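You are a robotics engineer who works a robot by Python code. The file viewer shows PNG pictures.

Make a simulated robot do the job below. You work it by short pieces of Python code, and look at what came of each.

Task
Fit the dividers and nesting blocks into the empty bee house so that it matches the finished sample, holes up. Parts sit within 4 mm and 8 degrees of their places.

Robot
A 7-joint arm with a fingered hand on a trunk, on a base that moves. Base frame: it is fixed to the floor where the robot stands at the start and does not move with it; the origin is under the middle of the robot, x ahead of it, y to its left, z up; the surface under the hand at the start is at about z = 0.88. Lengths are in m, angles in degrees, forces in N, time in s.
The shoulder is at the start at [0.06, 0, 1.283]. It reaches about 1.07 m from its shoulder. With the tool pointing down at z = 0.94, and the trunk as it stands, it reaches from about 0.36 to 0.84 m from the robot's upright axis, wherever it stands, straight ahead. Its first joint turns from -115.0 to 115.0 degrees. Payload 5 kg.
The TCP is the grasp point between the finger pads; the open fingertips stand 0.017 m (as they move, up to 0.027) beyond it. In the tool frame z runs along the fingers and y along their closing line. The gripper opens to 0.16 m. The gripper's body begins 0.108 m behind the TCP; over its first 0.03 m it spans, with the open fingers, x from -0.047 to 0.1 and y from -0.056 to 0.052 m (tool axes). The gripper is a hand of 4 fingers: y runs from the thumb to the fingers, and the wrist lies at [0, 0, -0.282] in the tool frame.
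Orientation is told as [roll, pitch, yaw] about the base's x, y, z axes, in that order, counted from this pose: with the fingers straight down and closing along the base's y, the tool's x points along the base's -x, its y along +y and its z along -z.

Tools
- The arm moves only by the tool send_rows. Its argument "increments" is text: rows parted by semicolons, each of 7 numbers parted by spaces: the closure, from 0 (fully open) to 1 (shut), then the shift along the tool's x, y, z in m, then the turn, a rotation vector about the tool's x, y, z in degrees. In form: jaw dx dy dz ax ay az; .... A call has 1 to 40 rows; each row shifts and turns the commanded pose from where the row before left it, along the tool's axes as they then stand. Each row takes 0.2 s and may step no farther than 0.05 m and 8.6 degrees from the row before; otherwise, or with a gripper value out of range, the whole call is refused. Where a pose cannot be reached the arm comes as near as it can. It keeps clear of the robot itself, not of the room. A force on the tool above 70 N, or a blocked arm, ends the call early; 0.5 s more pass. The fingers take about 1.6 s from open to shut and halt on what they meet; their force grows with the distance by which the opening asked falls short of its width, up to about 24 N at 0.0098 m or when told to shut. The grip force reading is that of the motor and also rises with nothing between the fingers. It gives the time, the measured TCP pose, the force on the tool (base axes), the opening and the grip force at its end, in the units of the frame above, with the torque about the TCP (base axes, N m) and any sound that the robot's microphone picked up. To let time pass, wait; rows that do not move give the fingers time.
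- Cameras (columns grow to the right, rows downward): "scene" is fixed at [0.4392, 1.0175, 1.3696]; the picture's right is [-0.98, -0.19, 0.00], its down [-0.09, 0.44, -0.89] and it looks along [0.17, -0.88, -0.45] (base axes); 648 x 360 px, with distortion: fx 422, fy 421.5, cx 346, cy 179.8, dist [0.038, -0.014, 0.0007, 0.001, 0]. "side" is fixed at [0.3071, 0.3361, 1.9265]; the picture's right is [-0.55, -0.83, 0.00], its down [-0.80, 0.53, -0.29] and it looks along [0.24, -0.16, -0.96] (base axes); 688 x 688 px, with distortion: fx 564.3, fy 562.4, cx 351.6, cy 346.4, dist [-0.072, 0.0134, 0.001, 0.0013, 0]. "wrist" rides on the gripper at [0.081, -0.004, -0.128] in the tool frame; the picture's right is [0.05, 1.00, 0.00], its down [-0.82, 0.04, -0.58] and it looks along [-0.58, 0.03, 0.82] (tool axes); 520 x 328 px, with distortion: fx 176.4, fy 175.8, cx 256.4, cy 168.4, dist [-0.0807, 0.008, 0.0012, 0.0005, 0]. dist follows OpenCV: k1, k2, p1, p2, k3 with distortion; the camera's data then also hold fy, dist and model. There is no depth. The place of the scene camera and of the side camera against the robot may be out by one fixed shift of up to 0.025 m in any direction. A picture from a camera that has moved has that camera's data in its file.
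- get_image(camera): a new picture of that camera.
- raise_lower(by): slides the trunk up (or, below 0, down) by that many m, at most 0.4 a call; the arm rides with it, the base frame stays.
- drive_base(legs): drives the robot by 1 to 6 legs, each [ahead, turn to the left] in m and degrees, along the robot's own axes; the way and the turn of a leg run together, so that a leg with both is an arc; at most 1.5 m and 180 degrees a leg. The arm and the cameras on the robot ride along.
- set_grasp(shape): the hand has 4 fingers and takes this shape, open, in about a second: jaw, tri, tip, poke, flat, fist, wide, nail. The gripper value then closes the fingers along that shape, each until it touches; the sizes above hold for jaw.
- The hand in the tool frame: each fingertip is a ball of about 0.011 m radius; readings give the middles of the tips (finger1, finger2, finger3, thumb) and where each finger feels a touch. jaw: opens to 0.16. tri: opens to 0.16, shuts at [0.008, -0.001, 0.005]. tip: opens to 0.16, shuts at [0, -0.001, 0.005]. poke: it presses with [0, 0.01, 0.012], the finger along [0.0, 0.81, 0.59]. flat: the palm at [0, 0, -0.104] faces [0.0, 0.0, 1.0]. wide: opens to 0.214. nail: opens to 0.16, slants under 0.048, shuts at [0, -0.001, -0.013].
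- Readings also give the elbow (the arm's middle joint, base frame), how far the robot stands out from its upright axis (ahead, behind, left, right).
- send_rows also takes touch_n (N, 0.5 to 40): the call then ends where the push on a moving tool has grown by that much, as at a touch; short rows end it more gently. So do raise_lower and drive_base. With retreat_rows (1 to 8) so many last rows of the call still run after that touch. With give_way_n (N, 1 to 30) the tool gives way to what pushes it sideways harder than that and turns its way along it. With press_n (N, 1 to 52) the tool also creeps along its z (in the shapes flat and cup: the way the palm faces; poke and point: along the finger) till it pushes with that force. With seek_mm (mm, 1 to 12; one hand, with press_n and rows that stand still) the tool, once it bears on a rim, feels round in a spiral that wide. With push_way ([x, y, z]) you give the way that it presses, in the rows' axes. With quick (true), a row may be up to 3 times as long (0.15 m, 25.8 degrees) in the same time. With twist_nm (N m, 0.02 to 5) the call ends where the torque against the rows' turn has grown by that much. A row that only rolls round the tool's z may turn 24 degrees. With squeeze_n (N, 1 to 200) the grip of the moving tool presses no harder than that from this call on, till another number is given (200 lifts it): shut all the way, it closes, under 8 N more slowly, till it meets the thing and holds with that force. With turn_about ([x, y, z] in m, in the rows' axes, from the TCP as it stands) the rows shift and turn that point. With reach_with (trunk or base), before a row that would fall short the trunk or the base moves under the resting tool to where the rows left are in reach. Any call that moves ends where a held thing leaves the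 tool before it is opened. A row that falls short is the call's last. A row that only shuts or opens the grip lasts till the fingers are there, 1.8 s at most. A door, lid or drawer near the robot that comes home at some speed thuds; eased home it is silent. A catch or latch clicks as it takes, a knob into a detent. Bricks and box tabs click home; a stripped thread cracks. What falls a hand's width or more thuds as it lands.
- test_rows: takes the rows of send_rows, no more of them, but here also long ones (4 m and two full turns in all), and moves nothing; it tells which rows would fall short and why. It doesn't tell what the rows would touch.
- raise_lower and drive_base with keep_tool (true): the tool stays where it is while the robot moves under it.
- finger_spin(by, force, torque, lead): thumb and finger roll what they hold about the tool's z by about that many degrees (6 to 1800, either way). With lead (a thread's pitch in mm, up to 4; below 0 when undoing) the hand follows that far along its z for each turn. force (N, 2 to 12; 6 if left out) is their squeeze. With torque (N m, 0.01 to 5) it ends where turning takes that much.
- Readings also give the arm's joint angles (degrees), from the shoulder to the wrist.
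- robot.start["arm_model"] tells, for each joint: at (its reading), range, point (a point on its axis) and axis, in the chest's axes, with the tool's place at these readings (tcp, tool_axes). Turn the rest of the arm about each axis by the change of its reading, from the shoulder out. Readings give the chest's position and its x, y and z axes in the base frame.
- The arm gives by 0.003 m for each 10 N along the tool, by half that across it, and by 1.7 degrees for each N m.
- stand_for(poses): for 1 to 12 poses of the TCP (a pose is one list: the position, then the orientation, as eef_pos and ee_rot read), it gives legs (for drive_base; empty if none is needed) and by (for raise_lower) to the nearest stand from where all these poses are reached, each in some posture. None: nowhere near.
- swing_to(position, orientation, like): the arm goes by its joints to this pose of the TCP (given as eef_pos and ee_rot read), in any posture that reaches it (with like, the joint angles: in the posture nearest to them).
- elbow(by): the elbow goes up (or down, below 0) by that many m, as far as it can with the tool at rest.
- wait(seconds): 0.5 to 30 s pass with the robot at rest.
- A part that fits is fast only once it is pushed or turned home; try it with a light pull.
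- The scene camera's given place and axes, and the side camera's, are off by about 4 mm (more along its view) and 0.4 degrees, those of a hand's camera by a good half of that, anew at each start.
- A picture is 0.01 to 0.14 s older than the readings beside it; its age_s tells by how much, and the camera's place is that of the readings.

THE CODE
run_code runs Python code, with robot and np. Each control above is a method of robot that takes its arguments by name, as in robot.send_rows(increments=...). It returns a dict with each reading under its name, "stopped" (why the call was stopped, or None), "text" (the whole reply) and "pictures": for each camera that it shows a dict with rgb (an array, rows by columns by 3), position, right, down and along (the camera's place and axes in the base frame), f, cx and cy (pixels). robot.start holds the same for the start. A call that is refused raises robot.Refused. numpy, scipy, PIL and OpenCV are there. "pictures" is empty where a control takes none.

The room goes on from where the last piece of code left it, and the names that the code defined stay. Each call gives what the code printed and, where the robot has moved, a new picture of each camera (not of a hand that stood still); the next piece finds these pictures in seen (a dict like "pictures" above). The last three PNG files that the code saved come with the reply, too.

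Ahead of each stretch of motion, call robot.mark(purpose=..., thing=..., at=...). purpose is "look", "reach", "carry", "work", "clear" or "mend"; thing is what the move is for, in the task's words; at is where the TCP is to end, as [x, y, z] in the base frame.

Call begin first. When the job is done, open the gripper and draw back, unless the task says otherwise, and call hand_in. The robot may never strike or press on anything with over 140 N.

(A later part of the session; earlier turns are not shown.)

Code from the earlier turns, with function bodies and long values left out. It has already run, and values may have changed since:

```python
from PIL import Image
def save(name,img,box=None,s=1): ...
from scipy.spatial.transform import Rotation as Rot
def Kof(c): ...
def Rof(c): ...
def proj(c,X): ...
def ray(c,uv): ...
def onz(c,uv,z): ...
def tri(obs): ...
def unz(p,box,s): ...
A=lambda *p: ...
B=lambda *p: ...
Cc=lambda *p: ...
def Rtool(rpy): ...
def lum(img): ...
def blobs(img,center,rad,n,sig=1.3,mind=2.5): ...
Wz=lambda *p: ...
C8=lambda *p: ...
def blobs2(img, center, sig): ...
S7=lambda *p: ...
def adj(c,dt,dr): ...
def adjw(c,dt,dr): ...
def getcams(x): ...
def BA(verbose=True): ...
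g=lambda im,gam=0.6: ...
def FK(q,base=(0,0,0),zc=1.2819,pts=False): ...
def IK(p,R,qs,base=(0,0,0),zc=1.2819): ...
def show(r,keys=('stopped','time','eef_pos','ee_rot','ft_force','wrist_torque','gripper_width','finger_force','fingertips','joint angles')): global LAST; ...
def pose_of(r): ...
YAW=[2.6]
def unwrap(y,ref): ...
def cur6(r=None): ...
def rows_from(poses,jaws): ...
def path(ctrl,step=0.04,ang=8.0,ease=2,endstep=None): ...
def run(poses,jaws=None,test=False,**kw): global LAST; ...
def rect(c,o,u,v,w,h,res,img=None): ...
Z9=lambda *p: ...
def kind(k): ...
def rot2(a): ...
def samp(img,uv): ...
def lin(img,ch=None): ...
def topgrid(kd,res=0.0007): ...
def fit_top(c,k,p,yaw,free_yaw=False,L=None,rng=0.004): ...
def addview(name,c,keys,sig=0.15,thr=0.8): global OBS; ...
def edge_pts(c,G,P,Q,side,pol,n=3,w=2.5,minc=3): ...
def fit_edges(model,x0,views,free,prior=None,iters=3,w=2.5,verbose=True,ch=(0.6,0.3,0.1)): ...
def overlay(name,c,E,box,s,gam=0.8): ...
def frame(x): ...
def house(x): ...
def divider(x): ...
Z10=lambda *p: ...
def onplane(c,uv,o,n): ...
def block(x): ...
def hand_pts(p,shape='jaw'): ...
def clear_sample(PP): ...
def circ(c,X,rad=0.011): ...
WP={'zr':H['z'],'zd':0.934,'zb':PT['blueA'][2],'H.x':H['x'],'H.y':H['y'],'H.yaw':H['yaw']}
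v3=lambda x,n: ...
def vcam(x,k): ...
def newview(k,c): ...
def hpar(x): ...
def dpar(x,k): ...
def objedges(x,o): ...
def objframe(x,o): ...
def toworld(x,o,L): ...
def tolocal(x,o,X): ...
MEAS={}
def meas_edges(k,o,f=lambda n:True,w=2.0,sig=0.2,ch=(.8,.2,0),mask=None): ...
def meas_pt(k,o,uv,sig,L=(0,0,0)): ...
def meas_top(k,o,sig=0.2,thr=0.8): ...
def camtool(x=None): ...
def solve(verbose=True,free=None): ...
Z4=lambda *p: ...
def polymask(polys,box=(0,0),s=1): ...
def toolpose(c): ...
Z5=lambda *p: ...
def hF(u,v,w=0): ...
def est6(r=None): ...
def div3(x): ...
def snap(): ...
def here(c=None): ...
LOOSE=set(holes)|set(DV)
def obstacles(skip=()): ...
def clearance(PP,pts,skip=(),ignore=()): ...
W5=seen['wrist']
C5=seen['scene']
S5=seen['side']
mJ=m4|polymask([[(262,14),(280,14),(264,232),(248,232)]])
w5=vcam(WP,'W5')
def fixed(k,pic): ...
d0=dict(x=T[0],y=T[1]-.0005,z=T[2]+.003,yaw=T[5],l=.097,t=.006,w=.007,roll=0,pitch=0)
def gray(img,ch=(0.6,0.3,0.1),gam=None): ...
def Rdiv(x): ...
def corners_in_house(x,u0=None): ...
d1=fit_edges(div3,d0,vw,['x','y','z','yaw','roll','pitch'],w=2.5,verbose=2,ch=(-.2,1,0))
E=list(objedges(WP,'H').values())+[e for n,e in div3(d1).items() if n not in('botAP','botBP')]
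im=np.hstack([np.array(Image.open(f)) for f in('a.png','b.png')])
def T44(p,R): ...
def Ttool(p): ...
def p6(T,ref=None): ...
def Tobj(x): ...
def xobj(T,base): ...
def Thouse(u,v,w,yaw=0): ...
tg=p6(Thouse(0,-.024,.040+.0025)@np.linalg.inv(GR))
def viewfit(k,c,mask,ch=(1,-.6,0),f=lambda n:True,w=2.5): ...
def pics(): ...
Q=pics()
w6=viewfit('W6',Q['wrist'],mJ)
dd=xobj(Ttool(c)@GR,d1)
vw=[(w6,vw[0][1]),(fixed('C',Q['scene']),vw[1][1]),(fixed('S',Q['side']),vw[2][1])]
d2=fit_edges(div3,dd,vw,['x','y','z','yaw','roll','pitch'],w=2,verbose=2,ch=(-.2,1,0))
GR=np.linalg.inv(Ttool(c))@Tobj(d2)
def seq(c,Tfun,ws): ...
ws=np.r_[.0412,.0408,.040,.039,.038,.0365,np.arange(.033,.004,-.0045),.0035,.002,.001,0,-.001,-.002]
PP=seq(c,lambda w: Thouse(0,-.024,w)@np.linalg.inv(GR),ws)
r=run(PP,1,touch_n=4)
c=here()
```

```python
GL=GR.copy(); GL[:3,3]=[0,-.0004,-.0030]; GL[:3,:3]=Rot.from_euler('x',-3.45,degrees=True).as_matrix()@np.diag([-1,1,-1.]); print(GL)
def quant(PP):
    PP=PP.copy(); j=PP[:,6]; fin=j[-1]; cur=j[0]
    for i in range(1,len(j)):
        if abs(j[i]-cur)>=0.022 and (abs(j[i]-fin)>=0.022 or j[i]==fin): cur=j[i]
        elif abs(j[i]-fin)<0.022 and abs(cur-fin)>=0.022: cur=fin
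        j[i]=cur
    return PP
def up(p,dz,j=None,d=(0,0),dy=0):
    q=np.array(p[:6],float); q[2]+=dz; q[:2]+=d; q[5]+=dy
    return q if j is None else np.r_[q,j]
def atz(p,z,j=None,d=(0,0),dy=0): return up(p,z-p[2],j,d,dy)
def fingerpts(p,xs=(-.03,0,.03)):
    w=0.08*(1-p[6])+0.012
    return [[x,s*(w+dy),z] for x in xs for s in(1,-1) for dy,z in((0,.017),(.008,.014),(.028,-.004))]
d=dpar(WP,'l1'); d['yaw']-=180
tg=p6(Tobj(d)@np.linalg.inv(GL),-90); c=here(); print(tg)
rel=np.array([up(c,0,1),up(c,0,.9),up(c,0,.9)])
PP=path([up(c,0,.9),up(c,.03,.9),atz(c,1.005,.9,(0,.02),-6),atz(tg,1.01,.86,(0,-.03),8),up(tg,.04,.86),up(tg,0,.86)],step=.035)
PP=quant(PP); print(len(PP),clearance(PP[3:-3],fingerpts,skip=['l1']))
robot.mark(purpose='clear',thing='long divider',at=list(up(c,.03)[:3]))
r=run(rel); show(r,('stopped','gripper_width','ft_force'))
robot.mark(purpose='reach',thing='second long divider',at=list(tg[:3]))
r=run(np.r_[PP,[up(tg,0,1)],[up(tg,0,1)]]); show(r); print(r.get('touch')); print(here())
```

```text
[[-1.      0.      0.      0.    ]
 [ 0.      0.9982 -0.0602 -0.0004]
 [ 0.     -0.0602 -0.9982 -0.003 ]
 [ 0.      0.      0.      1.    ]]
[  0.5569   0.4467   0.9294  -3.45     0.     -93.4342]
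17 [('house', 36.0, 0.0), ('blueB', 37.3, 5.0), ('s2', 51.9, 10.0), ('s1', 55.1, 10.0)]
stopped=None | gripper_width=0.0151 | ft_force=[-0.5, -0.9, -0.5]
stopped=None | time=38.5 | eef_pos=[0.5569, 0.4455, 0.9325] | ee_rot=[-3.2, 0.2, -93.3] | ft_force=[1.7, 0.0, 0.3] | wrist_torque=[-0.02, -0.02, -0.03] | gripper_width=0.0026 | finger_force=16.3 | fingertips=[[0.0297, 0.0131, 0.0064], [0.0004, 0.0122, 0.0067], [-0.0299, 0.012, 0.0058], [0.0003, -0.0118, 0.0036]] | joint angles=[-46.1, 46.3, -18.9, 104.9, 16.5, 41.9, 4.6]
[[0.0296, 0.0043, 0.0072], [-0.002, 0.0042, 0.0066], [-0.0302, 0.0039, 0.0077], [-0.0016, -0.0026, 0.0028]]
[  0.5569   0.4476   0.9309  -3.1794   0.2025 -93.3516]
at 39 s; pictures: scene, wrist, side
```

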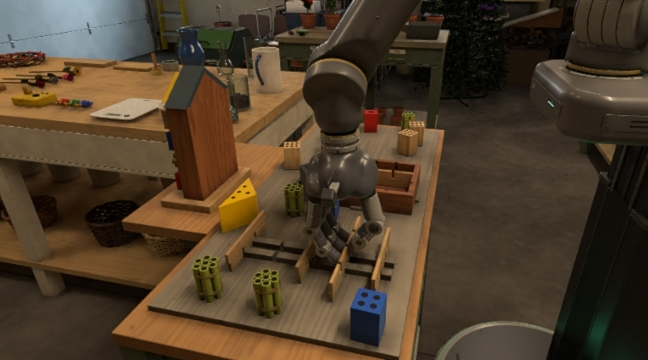

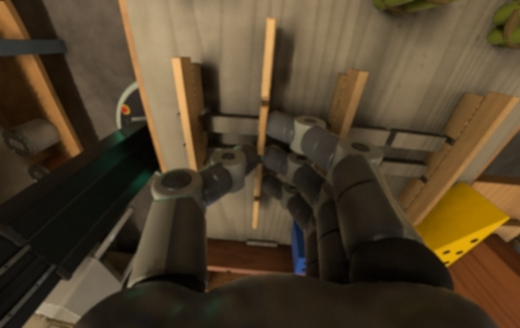

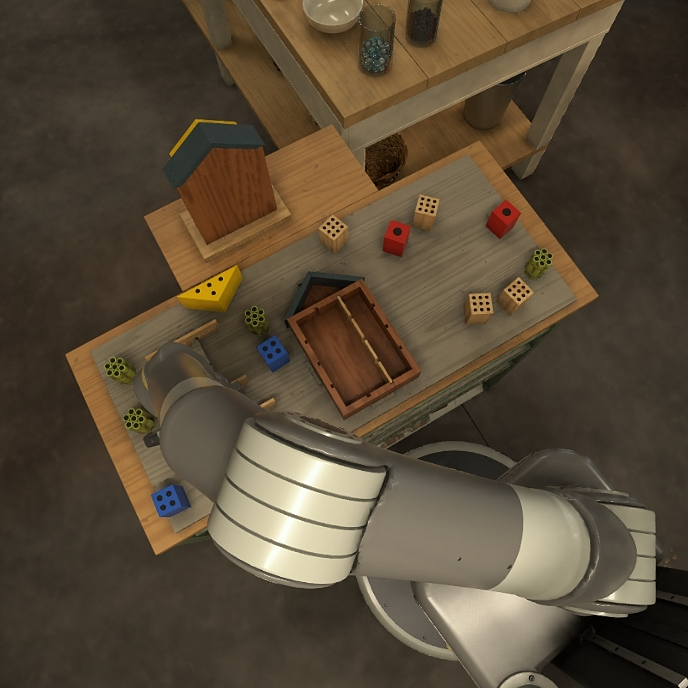

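```python
GL[:3,:3]=Rot.from_euler('x',3.45,degrees=True).as_matrix()@np.diag([-1,1,-1.]); GL[2,3]=-.0015; print(GL)
c=here()
tg=p6(Thouse(0,.024,.040+.005)@np.linalg.inv(GL),0)
PP=path([c,atz(c,.985),atz(c,1.035,d=(0,-.015),dy=4),atz(tg,1.045,d=(0,.025),dy=-8),up(tg,.022),tg],step=0.03)
print(len(PP),clearance(PP,[[x,0,0.04] for x in np.linspace(-.097,.097,15)],skip=['l1']),tg)
robot.mark(purpose='carry',thing='second long divider',at=list(hF(0,0.024,-0.002)))
r=run(PP,1); show(r); print(r.get('touch')); LOOSE.discard('l1')
Q=pics(); w7=viewfit('W7',Q['wrist'],mJ,f=lambda n:n not in('slN01','slN0-1','sbN0')); c=toolpose(w7); print(c)
dd=xobj(Ttool(c)@GL,d1); print(corners_in_house(dd)[:2])
fW=lambda n:n in('topP0','topP1','topM0','topM1','topP3','botBM','botAM','endM','slotM0','slotP0','slotM1')
fC=lambda n:n in('botAP','botBP','vendP','vendbP'); fS=lambda n:n in('topP0','topM0','botBP','slotM0','slotP0')
vw=[(w7,fW),(fixed('C',Q['scene']),fC),(fixed('S',Q['side']),fS)]
d2=fit_edges(div3,dd,vw,['x','y','z','yaw','roll','pitch'],w=2.5,verbose=2,ch=(-.2,1,0)); print(corners_in_house(d2))
def pair(name,c,E,box,s):
    overlay(name,c,E,box,s,.7); a=np.array(Image.open(name)); save(name,g(c['rgb'],.7),box,s); Image.fromarray(np.hstack([a,np.array(Image.open(name))])).save(name)
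pair('a.png',w7,list(objedges(WP,'H').values())+[e for n,e in div3(d2).items() if n not in('botAP','botBP')],(220,0,320,245),6)
overlay('b.png',fixed('C',Q['scene']),div3(d2),(315,140,425,200),12)
pair('c.png',fixed('S',Q['side']),div3(d2),(325,340,395,415),9)
```

```text
[[-1.      0.      0.      0.    ]
 [ 0.      0.9982  0.0602 -0.0004]
 [ 0.      0.0602 -0.9982 -0.0015]
 [ 0.      0.      0.      1.    ]]
18 [('house', 3.6, 17.0), ('blueB', 42.5, 6.75), ('blueA', 52.8, 0.0), ('s1', 56.2, 2.5)] [ 0.5558  0.2007  0.9841  3.45   -0.     -3.3343]
stopped=None | time=42.3 | eef_pos=[0.5545, 0.201, 0.9829] | ee_rot=[3.2, 0.3, -3.6] | ft_force=[0.5, 0.3, 0.1] | wrist_torque=[0.02, 0.03, 0.0] | gripper_width=0.0024 | finger_force=15.8 | fingertips=[[0.0297, 0.0131, 0.0064], [0.0004, 0.0122, 0.0067], [-0.0299, 0.012, 0.0058], [0.0002, -0.0109, 0.0039]] | joint angles=[-4.3, 29.3, -2.2, 125.2, 2.5, 29.7, -98.0]
[[0.0291, 0.0041, 0.0058], [-0.0022, 0.004, 0.0059], [-0.0308, 0.004, 0.006], [-0.0019, -0.0025, 0.0034]]
W7 dt [ 0.2  1.6 -0.6] dr [ 0.07 -0.02  0.01] n 18
[ 0.5541  0.2019  0.9824  3.2465  0.3578 -3.6381]
[[ 94.9378  24.4387   2.7861]
 [-99.0557  25.4672   3.9976]]
x=0.5522(0.0001) y=0.2017(0.0002) z=0.9838(0.0003) yaw=-3.7766(0.0984) roll=2.0872(0.3290) pitch=0.2225(0.3015) n 19 rms px 0.38
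  view 0 {'topP0': [-0.33], 'topP1': [-0.46], 'topP3': [-0.04], 'slotP0': [-0.21], 'topM0': [-0.77], 'topM1': [-0.64], 'endM': [-0.03], 'slotM0': [-0.19], 'slotM1': [-0.19], 'botAM': [-0.04], 'botBM': [-0.0]}
  view 1 {'botAP': [-0.06], 'botBP': [-1.0], 'vendP': [-0.21], 'vendbP': [-0.11]}
  view 2 {'topP0': [-0.31], 'slotP0': [-0.15], 'topM0': [-0.19], 'slotM0': [-0.25]}
[[  93.225    25.9968    2.9221]
 [-100.7678   27.4944    3.6756]
 [  93.297    25.2678   22.9087]
 [-100.6958   26.7654   23.6622]
 [  93.369    24.5388   42.8953]
 [-100.6238   26.0364   43.6487]]
at 42 s; pictures: scene, wrist, side, a.png, b.png, c.png
```

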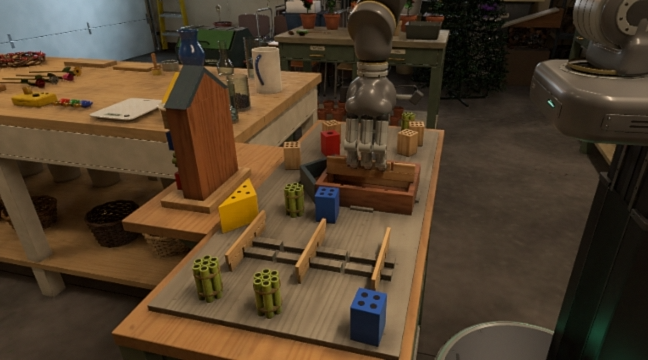

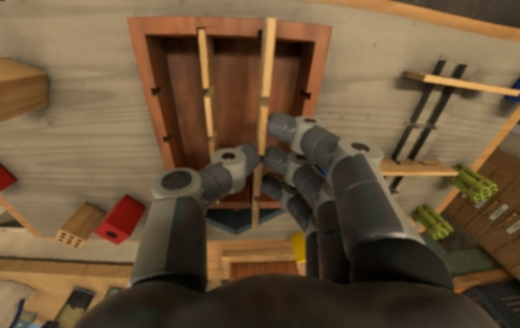

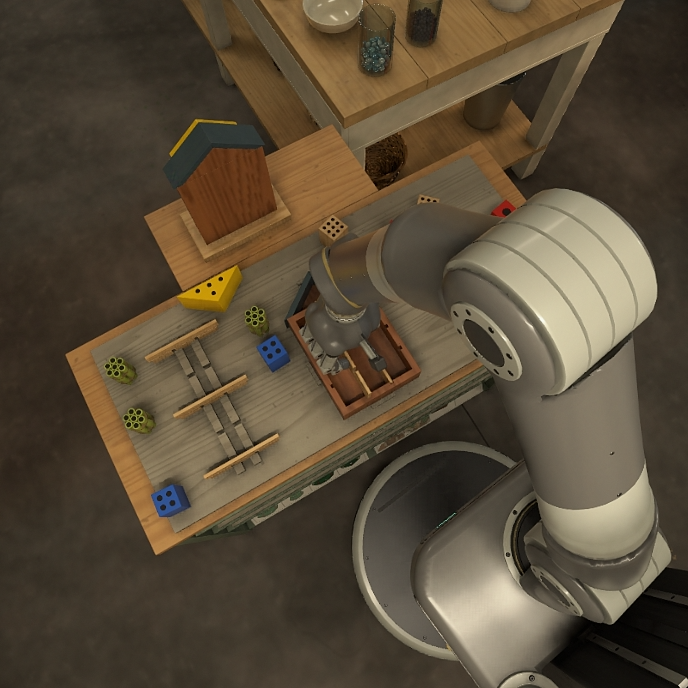

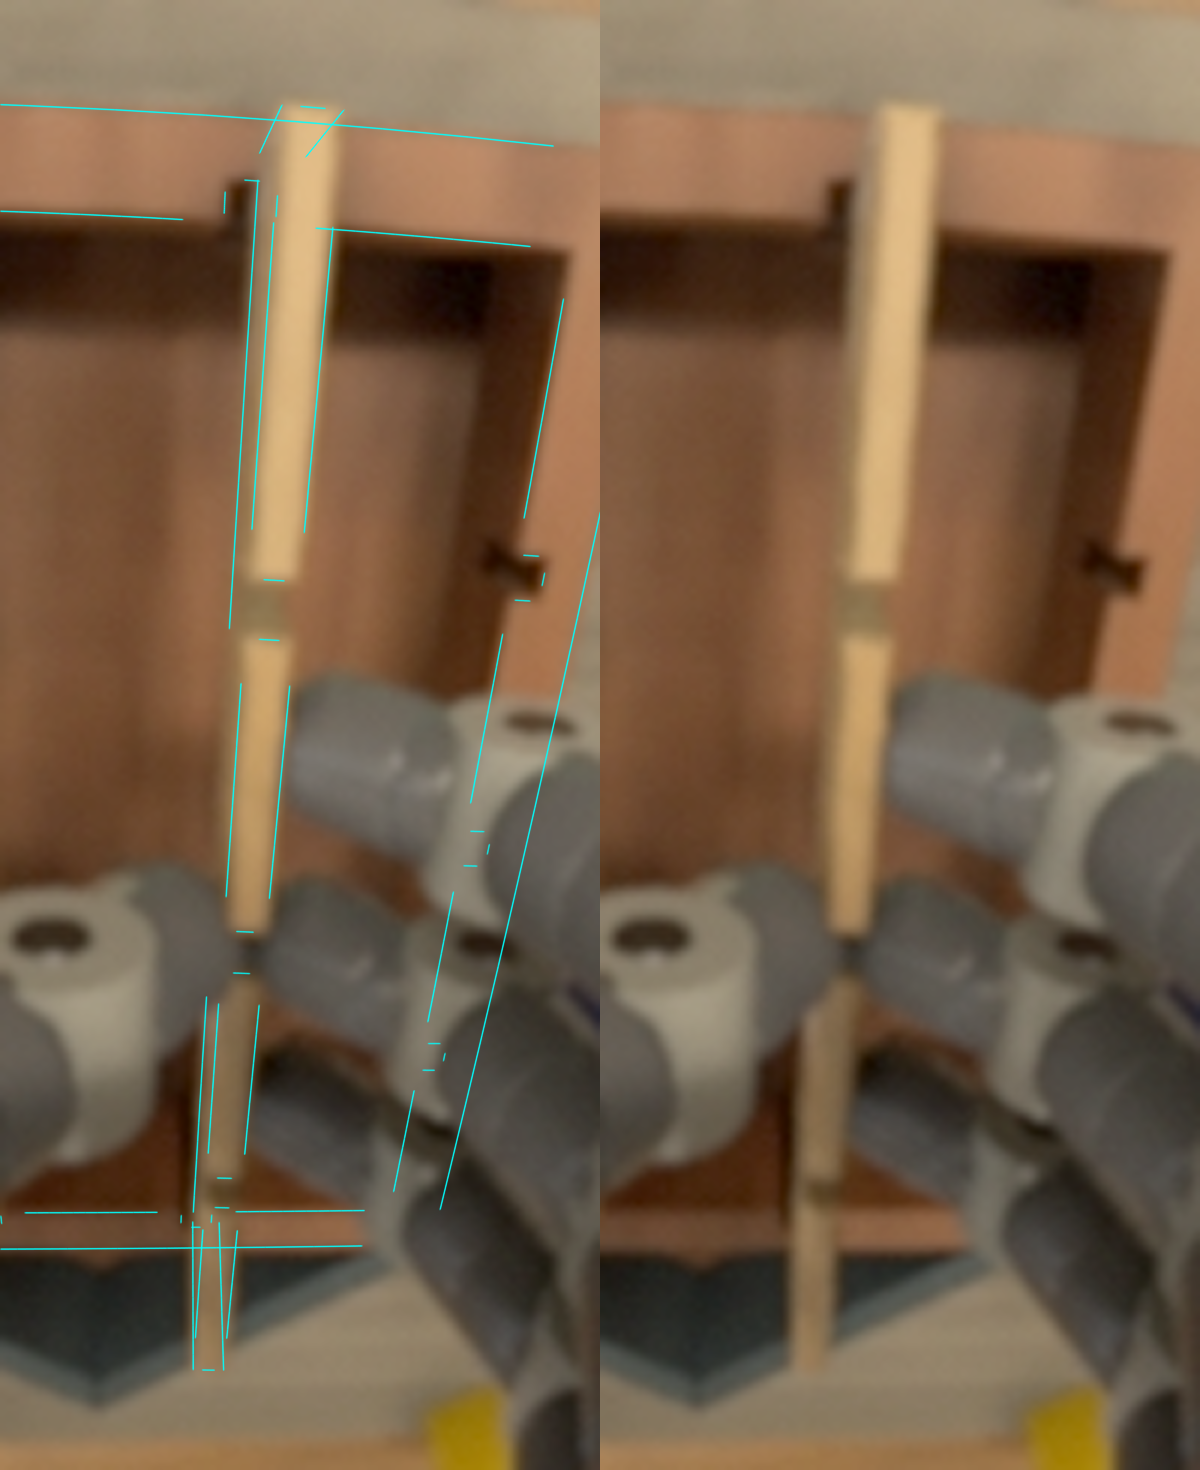

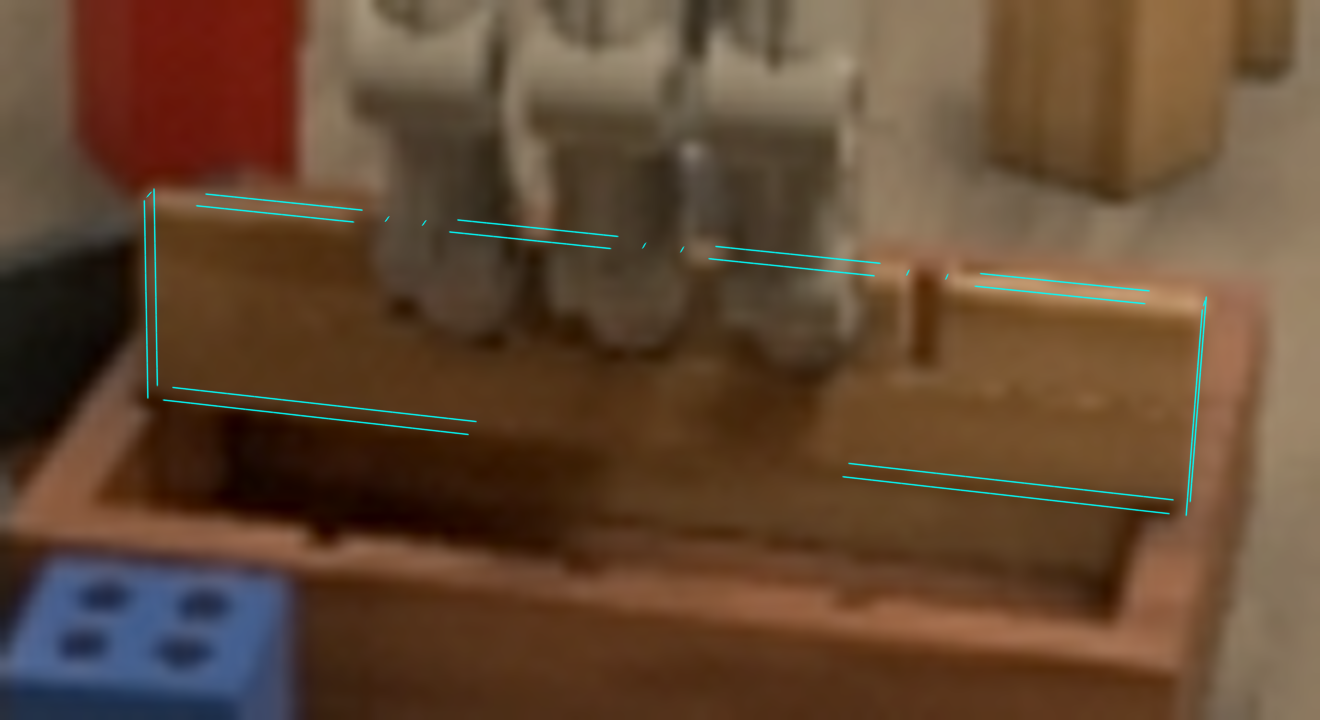

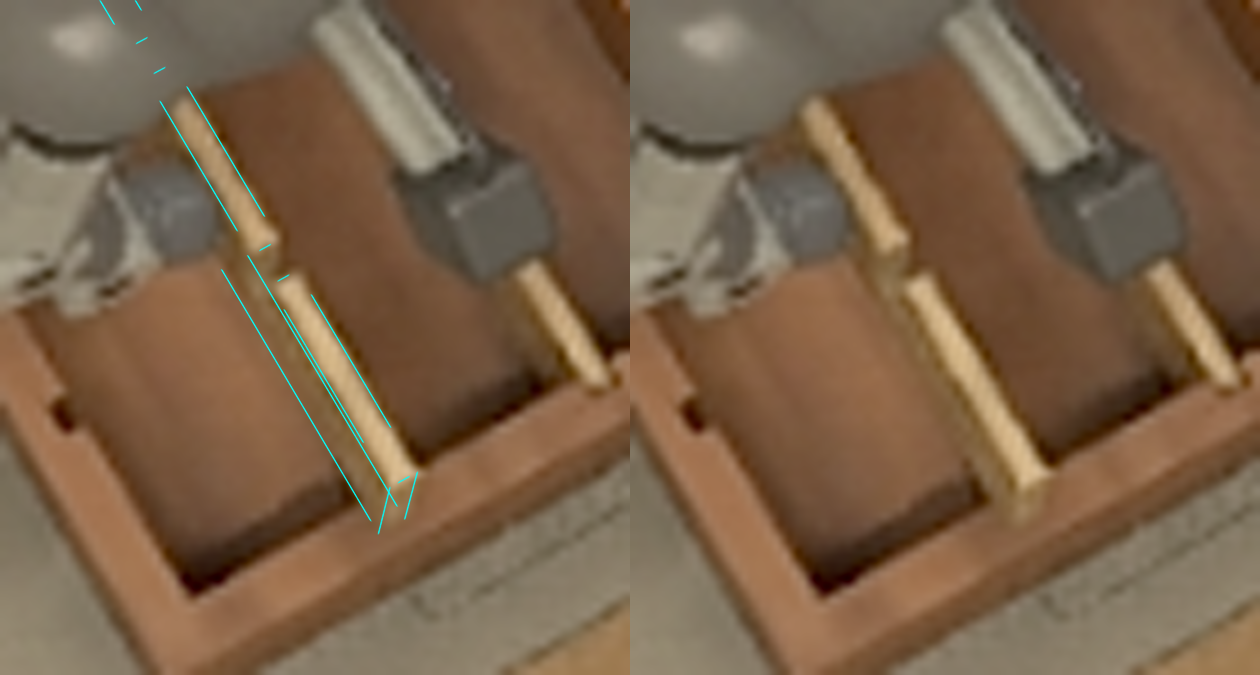

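```python
fit_edges(house,hpar(WP),[(fixed('S',Q['side']),lambda n:n in('inL0','inL1','inL2','inN0','inN2','outN','inR0','inR1','outR') or n[2:4] in('L0','L1','R0'))],['x','y','yaw'],w=2,ch=(1,-.3,0))
fit_edges(house,hpar(WP),[(vcam(WP,'S'),lambda n:n in('inL0','inL1','inL2','inN0','inN2','outN','inR0','inR1','outR') or n[2:4] in('L0','L1','R0'))],['x','y','yaw'],w=2,ch=(1,-.3,0))
print(here(Q['wrist']))
r=robot.wait(seconds=0.5); show(r)
Q=pics(); print(here(Q['wrist'])); w7=viewfit('W7',Q['wrist'],mJ,f=lambda n:n not in('slN01','slN0-1','sbN0')); print(toolpose(w7))
```

```text
x=0.5543(0.0001) y=0.1765(0.0002) yaw=-3.2381(0.1332) n 20 rms px 0.31
x=0.5543(0.0001) y=0.1764(0.0001) yaw=-3.2907(0.0963) n 23 rms px 0.11
[ 0.5538  0.2002  0.983   3.1719  0.3727 -3.6519]
stopped=None | time=42.8 | eef_pos=[0.5544, 0.2007, 0.9828] | ee_rot=[3.2, 0.1, -3.4] | ft_force=[0.1, -0.2, 0.0] | wrist_torque=[0.01, 0.02, 0.01] | gripper_width=0.0024 | finger_force=16.3 | fingertips=[[0.0297, 0.0131, 0.0064], [0.0004, 0.0122, 0.0067], [-0.0299, 0.012, 0.0058], [0.0002, -0.0109, 0.0039]] | joint angles=[-4.2, 29.3, -2.1, 125.3, 2.4, 29.6, -98.2]
[ 0.5539  0.2018  0.9824  3.2643  0.2503 -3.2816]
W7 dt [-0.2 -0.1  0.1] dr [ 0.   -0.   -0.04] n 18
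[ 0.5538  0.2017  0.9825  3.2655  0.2477 -3.3215]
at 43 s; pictures: scene, wrist, side
```

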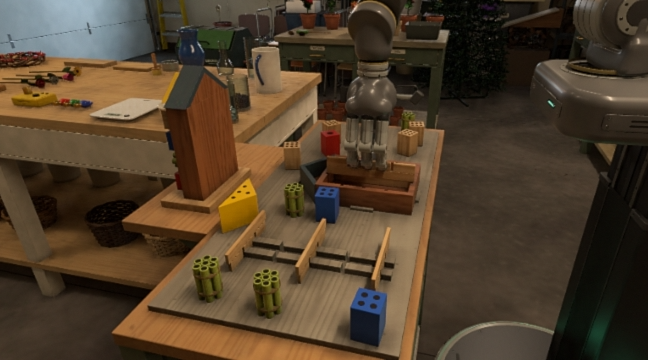

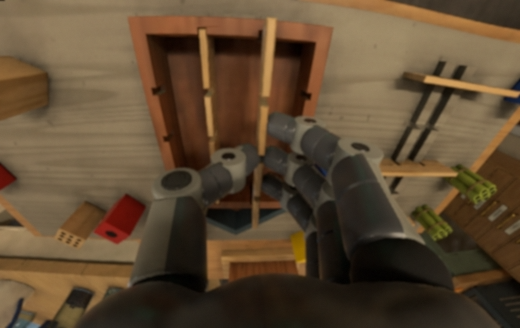

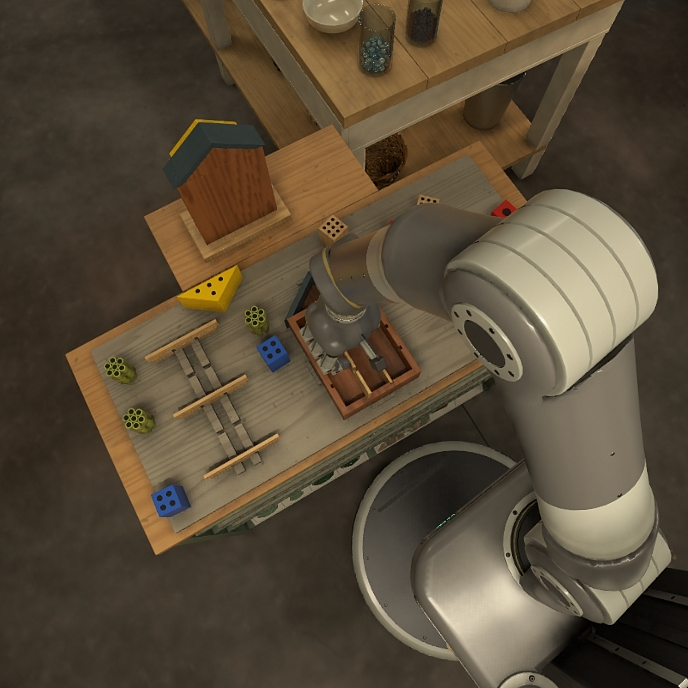

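```python
GR=np.linalg.inv(Ttool(c))@Tobj(d2); c=toolpose(w7); dd=xobj(Ttool(c)@GR,d1)
vw=[(w7,fW),(fixed('C',Q['scene']),fC),(fixed('S',Q['side']),fS)]
d2=fit_edges(div3,dd,vw,['x','y','z','yaw','roll','pitch'],w=2,verbose=2,ch=(-.2,1,0)); print(corners_in_house(d2)[:2])
GR=np.linalg.inv(Ttool(c))@Tobj(d2); print(GR)
Tf=lambda w: Thouse(0,.024,w)@np.linalg.inv(GR)
a_=p6(Tf(.0428))
PP=np.array([c,c+(a_-c)*.5,a_]+[p6(Tf(w)) for w in np.r_[.0422,.0415,.0407,.0398,.0388,.0375,.036,np.arange(.033,.004,-.0045),.003,.0015,.0005,-.0005,-.0015,-.0025]])
r=run(PP,1,touch_n=4); show(r); c=here(); print(c); print(corners_in_house(xobj(Ttool(c)@GR,d2))[:2])
```

```text
x=0.5519(0.0001) y=0.2015(0.0002) z=0.9839(0.0003) yaw=-3.5084(0.1012) roll=2.0315(0.3363) pitch=-0.3669(0.2864) n 20 rms px 0.50
  view 0 {'topP0': [-0.31], 'topP1': [-0.5], 'topP3': [-0.08], 'slotP0': [0.09], 'topM0': [-0.79], 'topM1': [-0.6], 'endM': [-0.06], 'slotM0': [-0.19], 'slotM1': [0.05], 'botAM': [-0.05], 'botBM': [-0.08]}
  view 1 {'botAP': [0.06], 'botBP': [-1.21], 'vendP': [-0.25], 'vendbP': [-0.2]}
  view 2 {'topP0': [-0.2], 'slotP0': [-0.15], 'topM0': [-0.25], 'slotM0': [-0.1], 'botBP': [-1.41]}
[[  93.2993   26.1404    4.0198]
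 [-100.6958   26.73      2.7777]]
[[-0.9999 -0.0029  0.0108  0.0019]
 [-0.0026  0.9998  0.0216 -0.0002]
 [-0.0109  0.0215 -0.9997 -0.0014]
 [ 0.      0.      0.      1.    ]]
stopped=stopped in row 14: the force on the tool changed by as much as was asked; the commanded pose now lies on the row's line, as far along as the tool got | time=46.1 | eef_pos=[0.5587, 0.1975, 0.9648] | ee_rot=[1.3, 0.5, -3.3] | ft_force=[-0.8, 0.9, 0.0] | wrist_torque=[0.02, 0.02, -0.02] | gripper_width=0.0023 | finger_force=15.4 | fingertips=[[0.0297, 0.0131, 0.0064], [0.0004, 0.0122, 0.0067], [-0.0299, 0.012, 0.0058], [0.0005, -0.0115, 0.0045]] | joint angles=[-6.2, 32.3, -3.7, 123.9, 0.8, 28.3, -95.4]
[ 0.5583  0.1974  0.9645  1.2865  0.554  -3.2947]
[[ 97.8624  20.8835 -14.4394]
 [-96.137   21.31   -14.6649]]
at 46 s; pictures: scene, wrist, side
```

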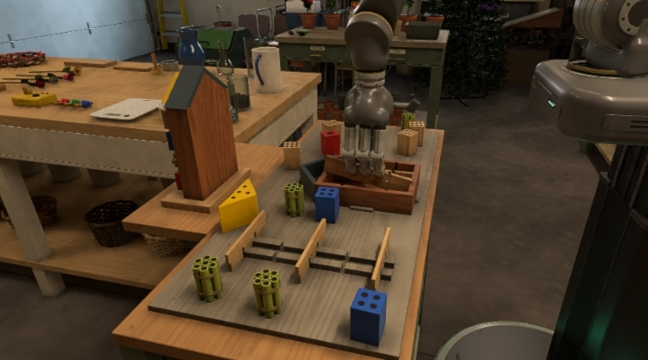

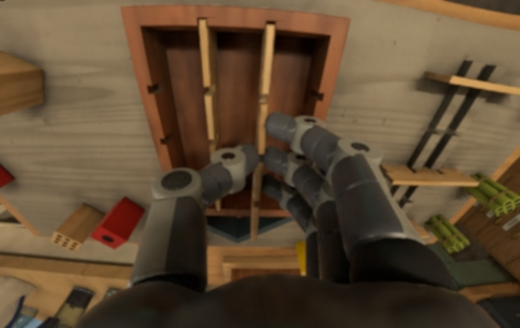

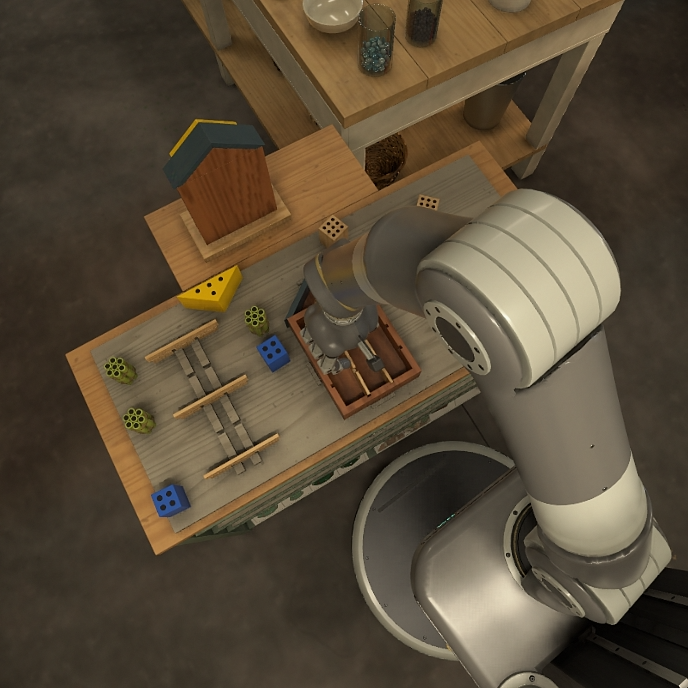

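```python
Q=pics(); print(r.get('touch'))
w8=viewfit('W8',Q['wrist'],mJ,f=lambda n:n not in('slN01','slN0-1','sbN0','slN11','slN1-1','sbN1'),w=3.5); c=toolpose(w8); print(c)
dd=xobj(Ttool(c)@GR,d1); dd['pitch']=-9; print(corners_in_house(dd))
pair('a.png',w8,list(objedges(WP,'H').values())+[e for n,e in div3(dd).items() if n not in('botAP','botBP')],(220,0,320,255),5.5)
overlay('b.png',fixed('C',Q['scene']),list(div3(dd).values())+list(objedges(WP,'H').values()),(310,140,425,205),11,.6)
a=np.array(Image.open('b.png')); save('b.png',g(Q['scene']['rgb'],.6),(310,140,425,205),11); Image.fromarray(np.vstack([a,np.array(Image.open('b.png'))])).save('b.png')
pair('c.png',fixed('S',Q['side']),div3(dd),(325,340,395,415),9)
```

```text
[[0.0299, 0.0042, 0.0064], [-0.0009, 0.0042, 0.0056], [-0.03, 0.0028, 0.005], [-0.0015, -0.001, 0.0042]]
W8 dt [-0.2  1.  -0.1] dr [ 0.06  0.01 -0.01] n 17
[ 0.5581  0.1986  0.9644  1.3497  0.5705 -3.3086]
[[102.5669  22.0282   0.9867]
 [-89.044   22.4982 -29.3616]
 [ 99.4382  21.9958  20.7404]
 [-92.1728  22.4658  -9.6079]
 [ 96.3094  21.9635  40.4942]
 [-95.3016  22.4335  10.1459]]
at 46 s; pictures: a.png, b.png, c.png
```

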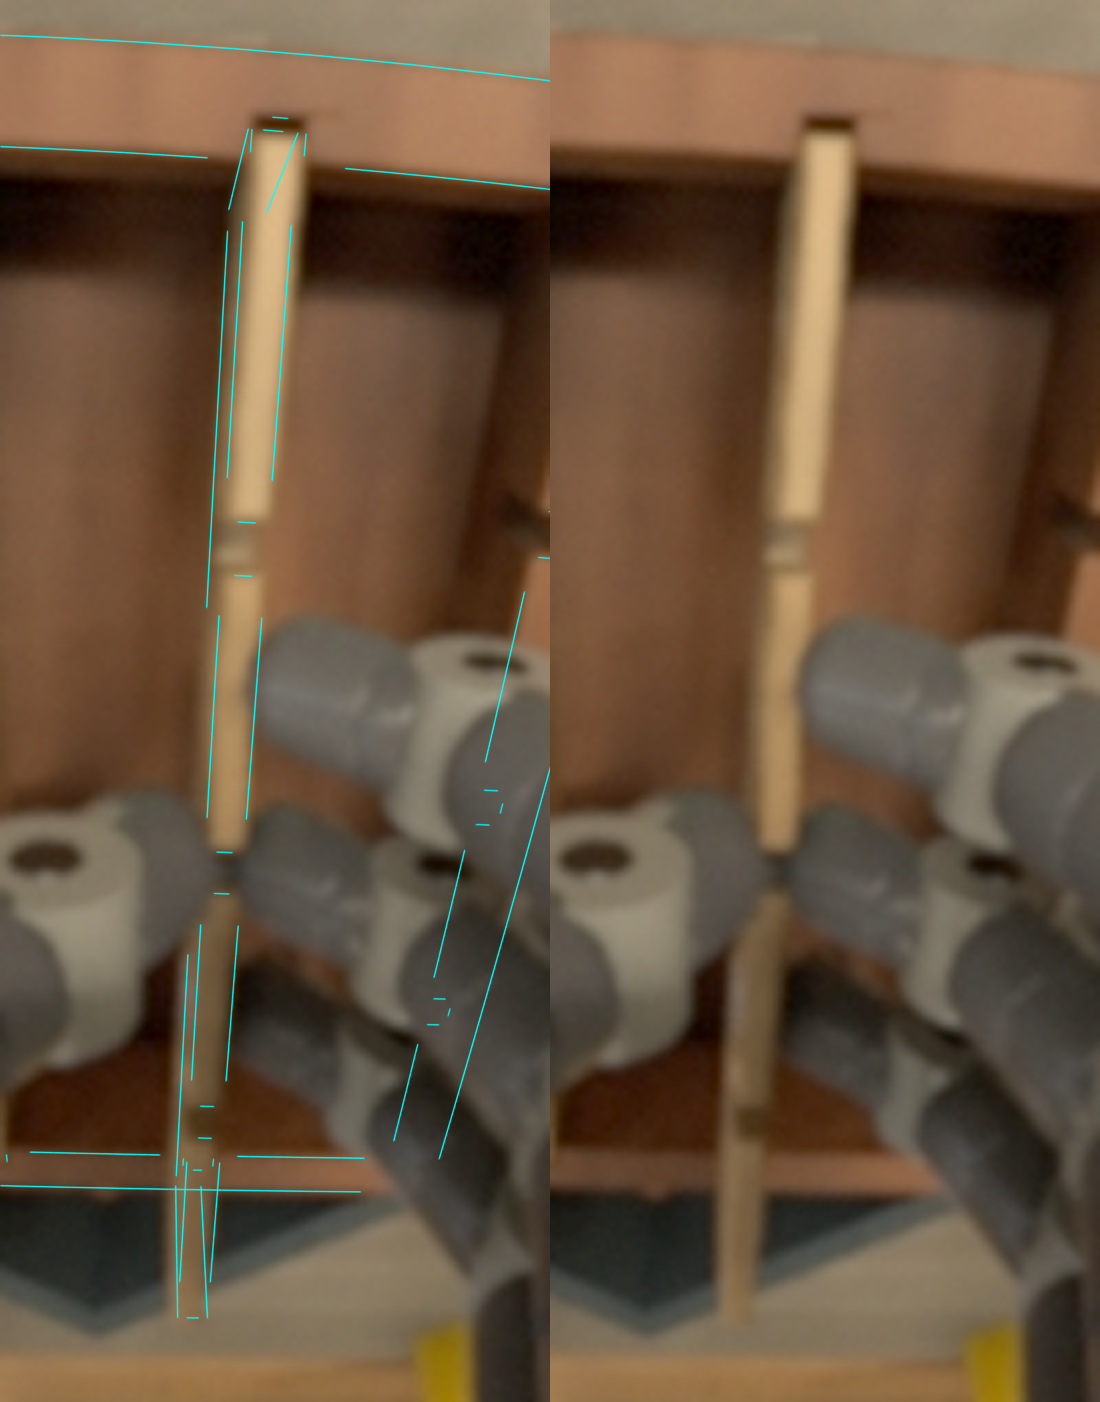

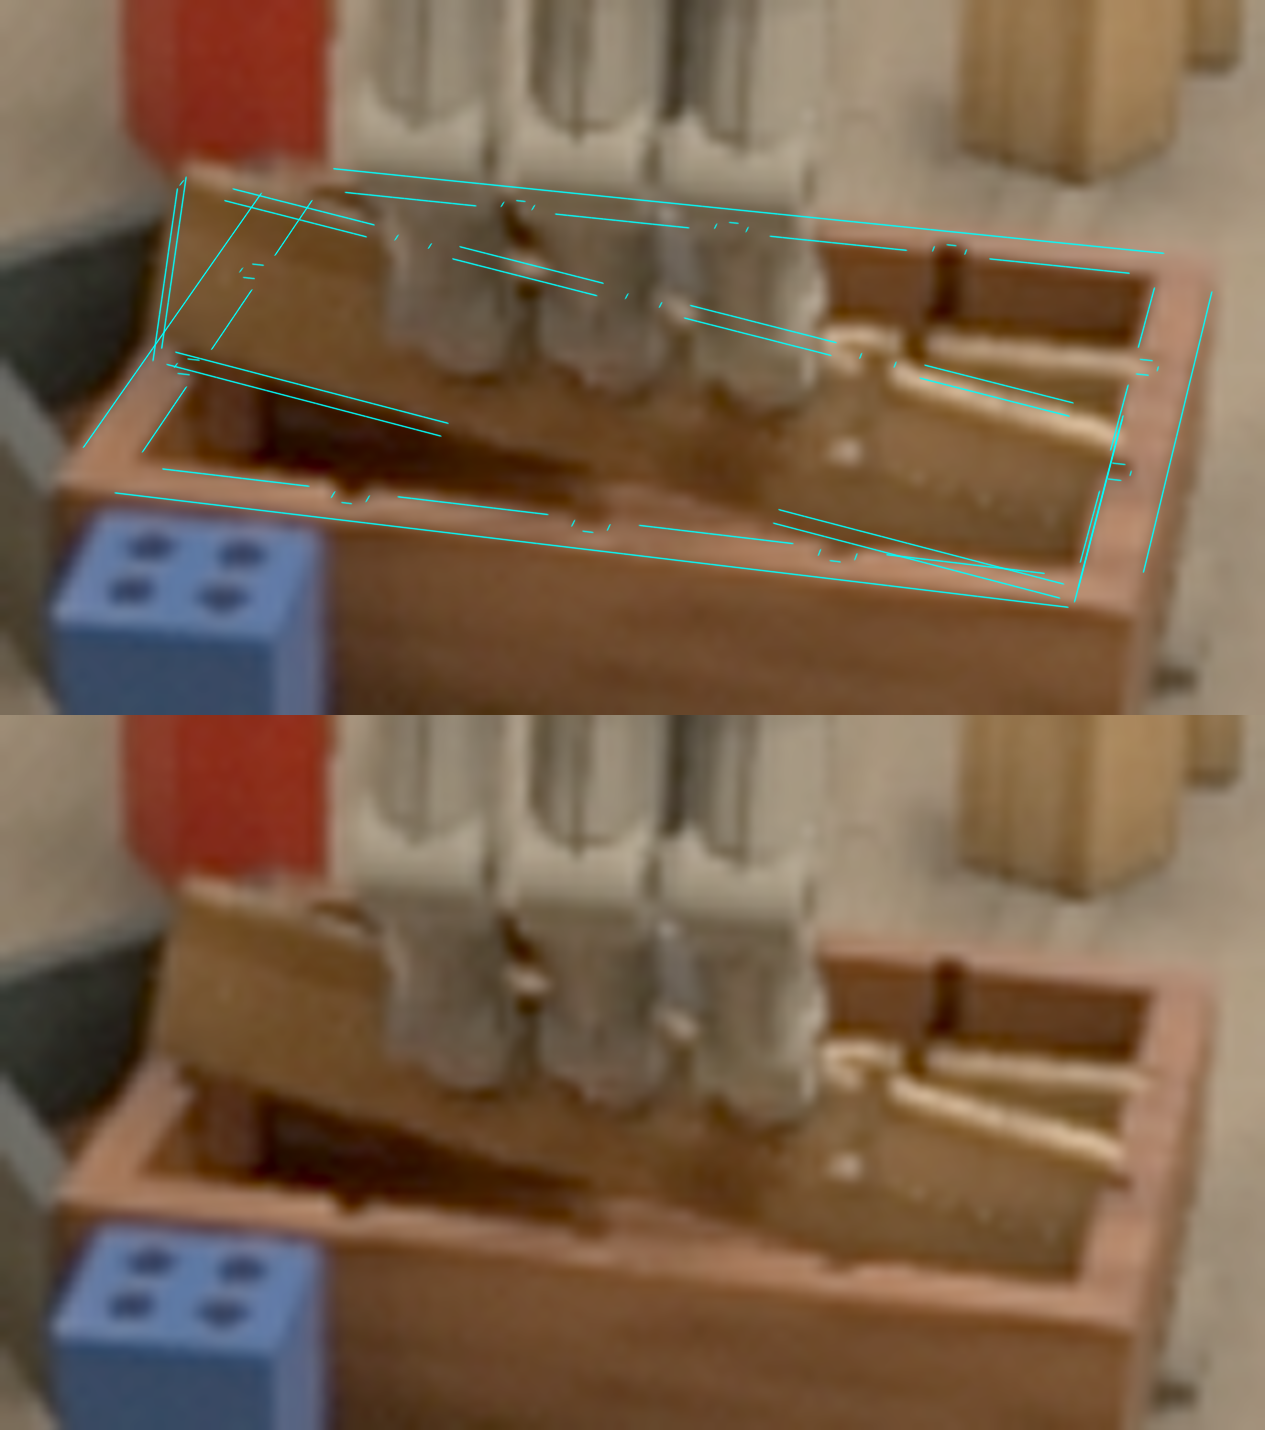

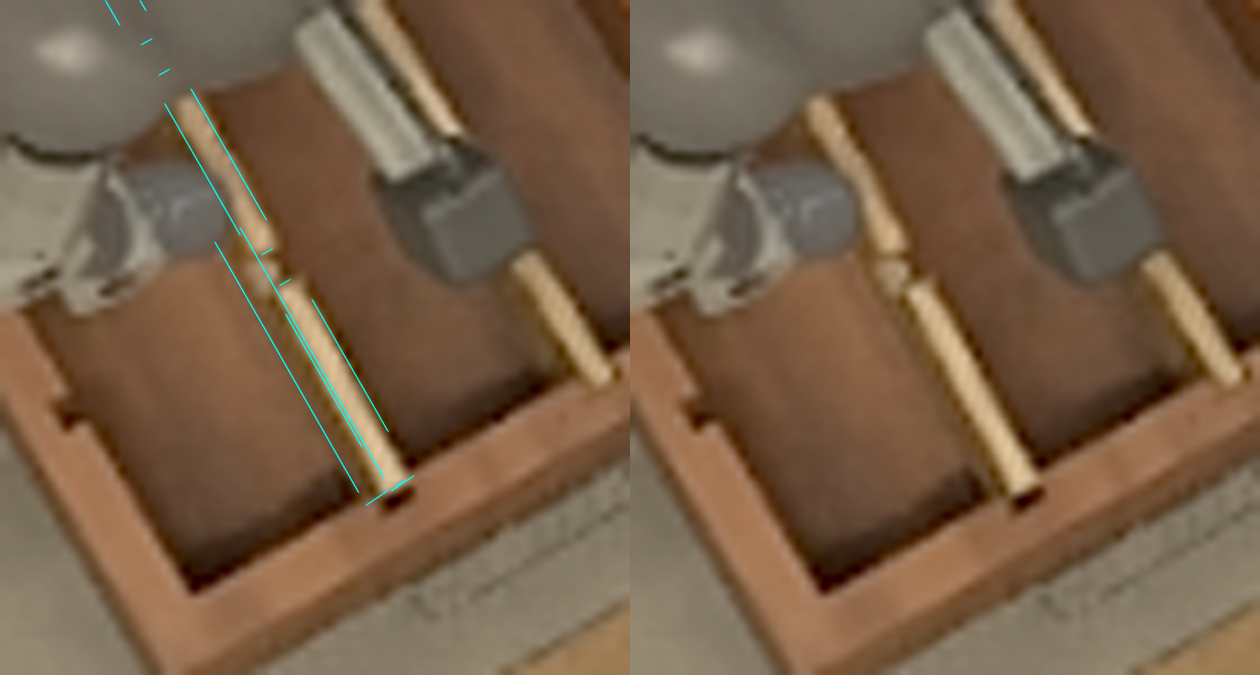

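```python
dd['pitch']=-10; dd['yaw']-=.4
vw=[(w8,fW),(fixed('C',Q['scene']),lambda n:n in('botAP','vendP','topP0','topM0')),(fixed('S',Q['side']),fS)]
d2=fit_edges(div3,dd,vw,['x','y','z','yaw','roll','pitch'],w=2.5,verbose=2,ch=(-.2,1,0)); print(corners_in_house(d2))
GR=np.linalg.inv(Ttool(c))@Tobj(d2)
def Tdiv(u,v,w,pitch=0,yaw=0):
    """pose of a divider whose lower edge's middle is at (u,v,w) of the house"""
    return Thouse(u,v,w,yaw)@T44([0,0,0],Rot.from_euler('y',pitch,degrees=True).as_matrix())@T44([0,0,.04],np.eye(3))
tg=p6(Tdiv(0,.024,-.0005,-1.5)@np.linalg.inv(GR)); print(c,tg)
PP=np.array([c+(tg-c)*t+np.r_[0,0,.0015*np.sin(np.pi*t),0,0,0] for t in (0,.12,.32,.55,.78,.93,1,1,1)])
for p in PP[:7]: print(corners_in_house(xobj(Ttool(p)@GR,d2))[[0,1,5]].ravel().round(1))
robot.mark(purpose='mend',thing='second long divider',at=list(tg[:3]))
r=run(PP,1); show(r); print(r.get('touch'))
Q=pics(); fH=lambda n:n not in('slN01','slN0-1','sbN0','slN11','slN1-1','sbN1')
w9=viewfit('W9',Q['wrist'],mJ,f=fH,w=3); c=toolpose(w9); print(c,'err mm',(c-tg)[:3]*1000)
dd=xobj(Ttool(c)@GR,d1); print(corners_in_house(dd)[:2])
vw=[(w9,fW),(fixed('C',Q['scene']),fC),(fixed('S',Q['side']),fS)]
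d2=fit_edges(div3,dd,vw,['x','y','z','yaw','roll','pitch'],w=2.5,verbose=2,ch=(-.2,1,0)); print(corners_in_house(d2))
pair('a.png',w9,list(objedges(WP,'H').values())+[e for n,e in div3(d2).items() if n not in('botAP','botBP')],(220,0,320,255),5.5)
overlay('b.png',fixed('C',Q['scene']),div3(d2),(315,140,425,200),12,.6)
pair('c.png',fixed('S',Q['side']),div3(d2),(325,340,395,415),9)
```

```text
x=0.5556(0.0001) y=0.1979(0.0001) z=0.9659(0.0003) yaw=-4.3440(0.0961) roll=0.2259(0.3775) pitch=-11.1093(0.2807) n 19 rms px 0.46
  view 0 {'topP0': [-0.13], 'topP1': [-0.71], 'topP3': [-0.04], 'slotP0': [-0.68], 'topM0': [-1.13], 'topM1': [-0.64], 'endM': [0.0], 'slotM0': [-0.37], 'slotM1': [-0.17], 'botAM': [-0.03]}
  view 1 {'topP0': [0.21], 'topM0': [0.39], 'botAP': [-0.04], 'vendP': [-0.6]}
  view 2 {'topP0': [-0.51], 'slotP0': [-0.54], 'topM0': [0.01], 'slotM0': [-0.11], 'botBP': [-0.02]}
[[102.8824  20.0366   4.8628]
 [-87.4528  23.3912 -32.5173]
 [ 99.028   20.0257  24.4879]
 [-91.3072  23.3802 -12.8923]
 [ 95.1736  20.0148  44.113 ]
 [-95.1616  23.3693   6.7328]]
[ 0.5581  0.1986  0.9644  1.3497  0.5705 -3.3086] [ 0.5568  0.201   0.9781  1.2959 10.1823 -2.3289]
[102.9  20.    4.9 -87.5  23.4 -32.5 -95.2  23.4   6.7]
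[102.3  20.5   5.  -88.7  23.5 -28.5 -95.7  23.4  10.9]
[101.3  21.3   5.1 -90.8  23.6 -22.  -96.4  23.6  17.6]
[100.   22.2   4.7 -93.   23.8 -15.  -97.1  23.7  24.8]
[ 98.5  23.1   3.5 -95.1  23.9  -8.7 -97.6  23.9  31.2]
[ 97.5  23.7   2.5 -96.4  24.   -4.8 -97.9  24.   35.2]
[ 97.   24.    2.  -97.   24.   -3.  -98.   24.   36.9]
stopped=None | time=47.8 | eef_pos=[0.5587, 0.2014, 0.98] | ee_rot=[1.2, 10.1, -2.5] | ft_force=[0.2, 1.1, -0.2] | wrist_torque=[-0.02, 0.01, 0.02] | gripper_width=0.0021 | finger_force=15.9 | fingertips=[[0.0294, 0.0107, 0.0057], [0.0004, 0.0122, 0.0067], [-0.0299, 0.0105, 0.0044], [0.0005, -0.0115, 0.0045]] | joint angles=[-5.6, 34.7, -3.5, 115.7, -4.8, 46.0, -100.2]
[[0.0293, 0.0038, 0.0095], [0.0005, 0.0039, 0.0048], [-0.0303, 0.0029, 0.0041], [-0.0021, -0.0026, 0.0047]]
W9 dt [0.2 0.3 0.2] dr [ 0.03 -0.01  0.01] n 18
[ 0.5579  0.2022  0.9794  1.2644 10.0401 -2.4372] err mm [1.0408 1.1992 1.3425]
[[ 98.0226  25.0677   3.621 ]
 [-95.8973  25.4131  -1.9401]]
x=0.5559(0.0003) y=0.2018(0.0001) z=0.9798(0.0010) yaw=-2.8967(0.1309) roll=4.3390(0.3405) pitch=-7.3758(0.8278) n 16 rms px 0.37
  view 0 {'topP0': [-0.1], 'topP1': [-0.33], 'topP3': [0.01], 'slotP0': [-0.23], 'topM0': [-0.99], 'topM1': [-0.2], 'endM': [-0.05], 'slotM0': [-0.23], 'slotM1': [0.06], 'botBM': [0.0]}
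  view 1 {'vendP': [0.01], 'vendbP': [0.21]}
  view 2 {'topP0': [-0.46], 'slotP0': [-0.1], 'topM0': [0.02], 'slotM0': [-0.8]}
[[101.2823  29.3533  12.141 ]
 [-91.1069  27.8839 -12.7642]
 [ 98.7337  27.8206  31.9186]
 [-93.6554  26.3513   7.0134]
 [ 96.1851  26.288   51.6963]
 [-96.204   24.8186  26.7911]]
at 48 s; pictures: scene, wrist, side, a.png, b.png, c.png
```

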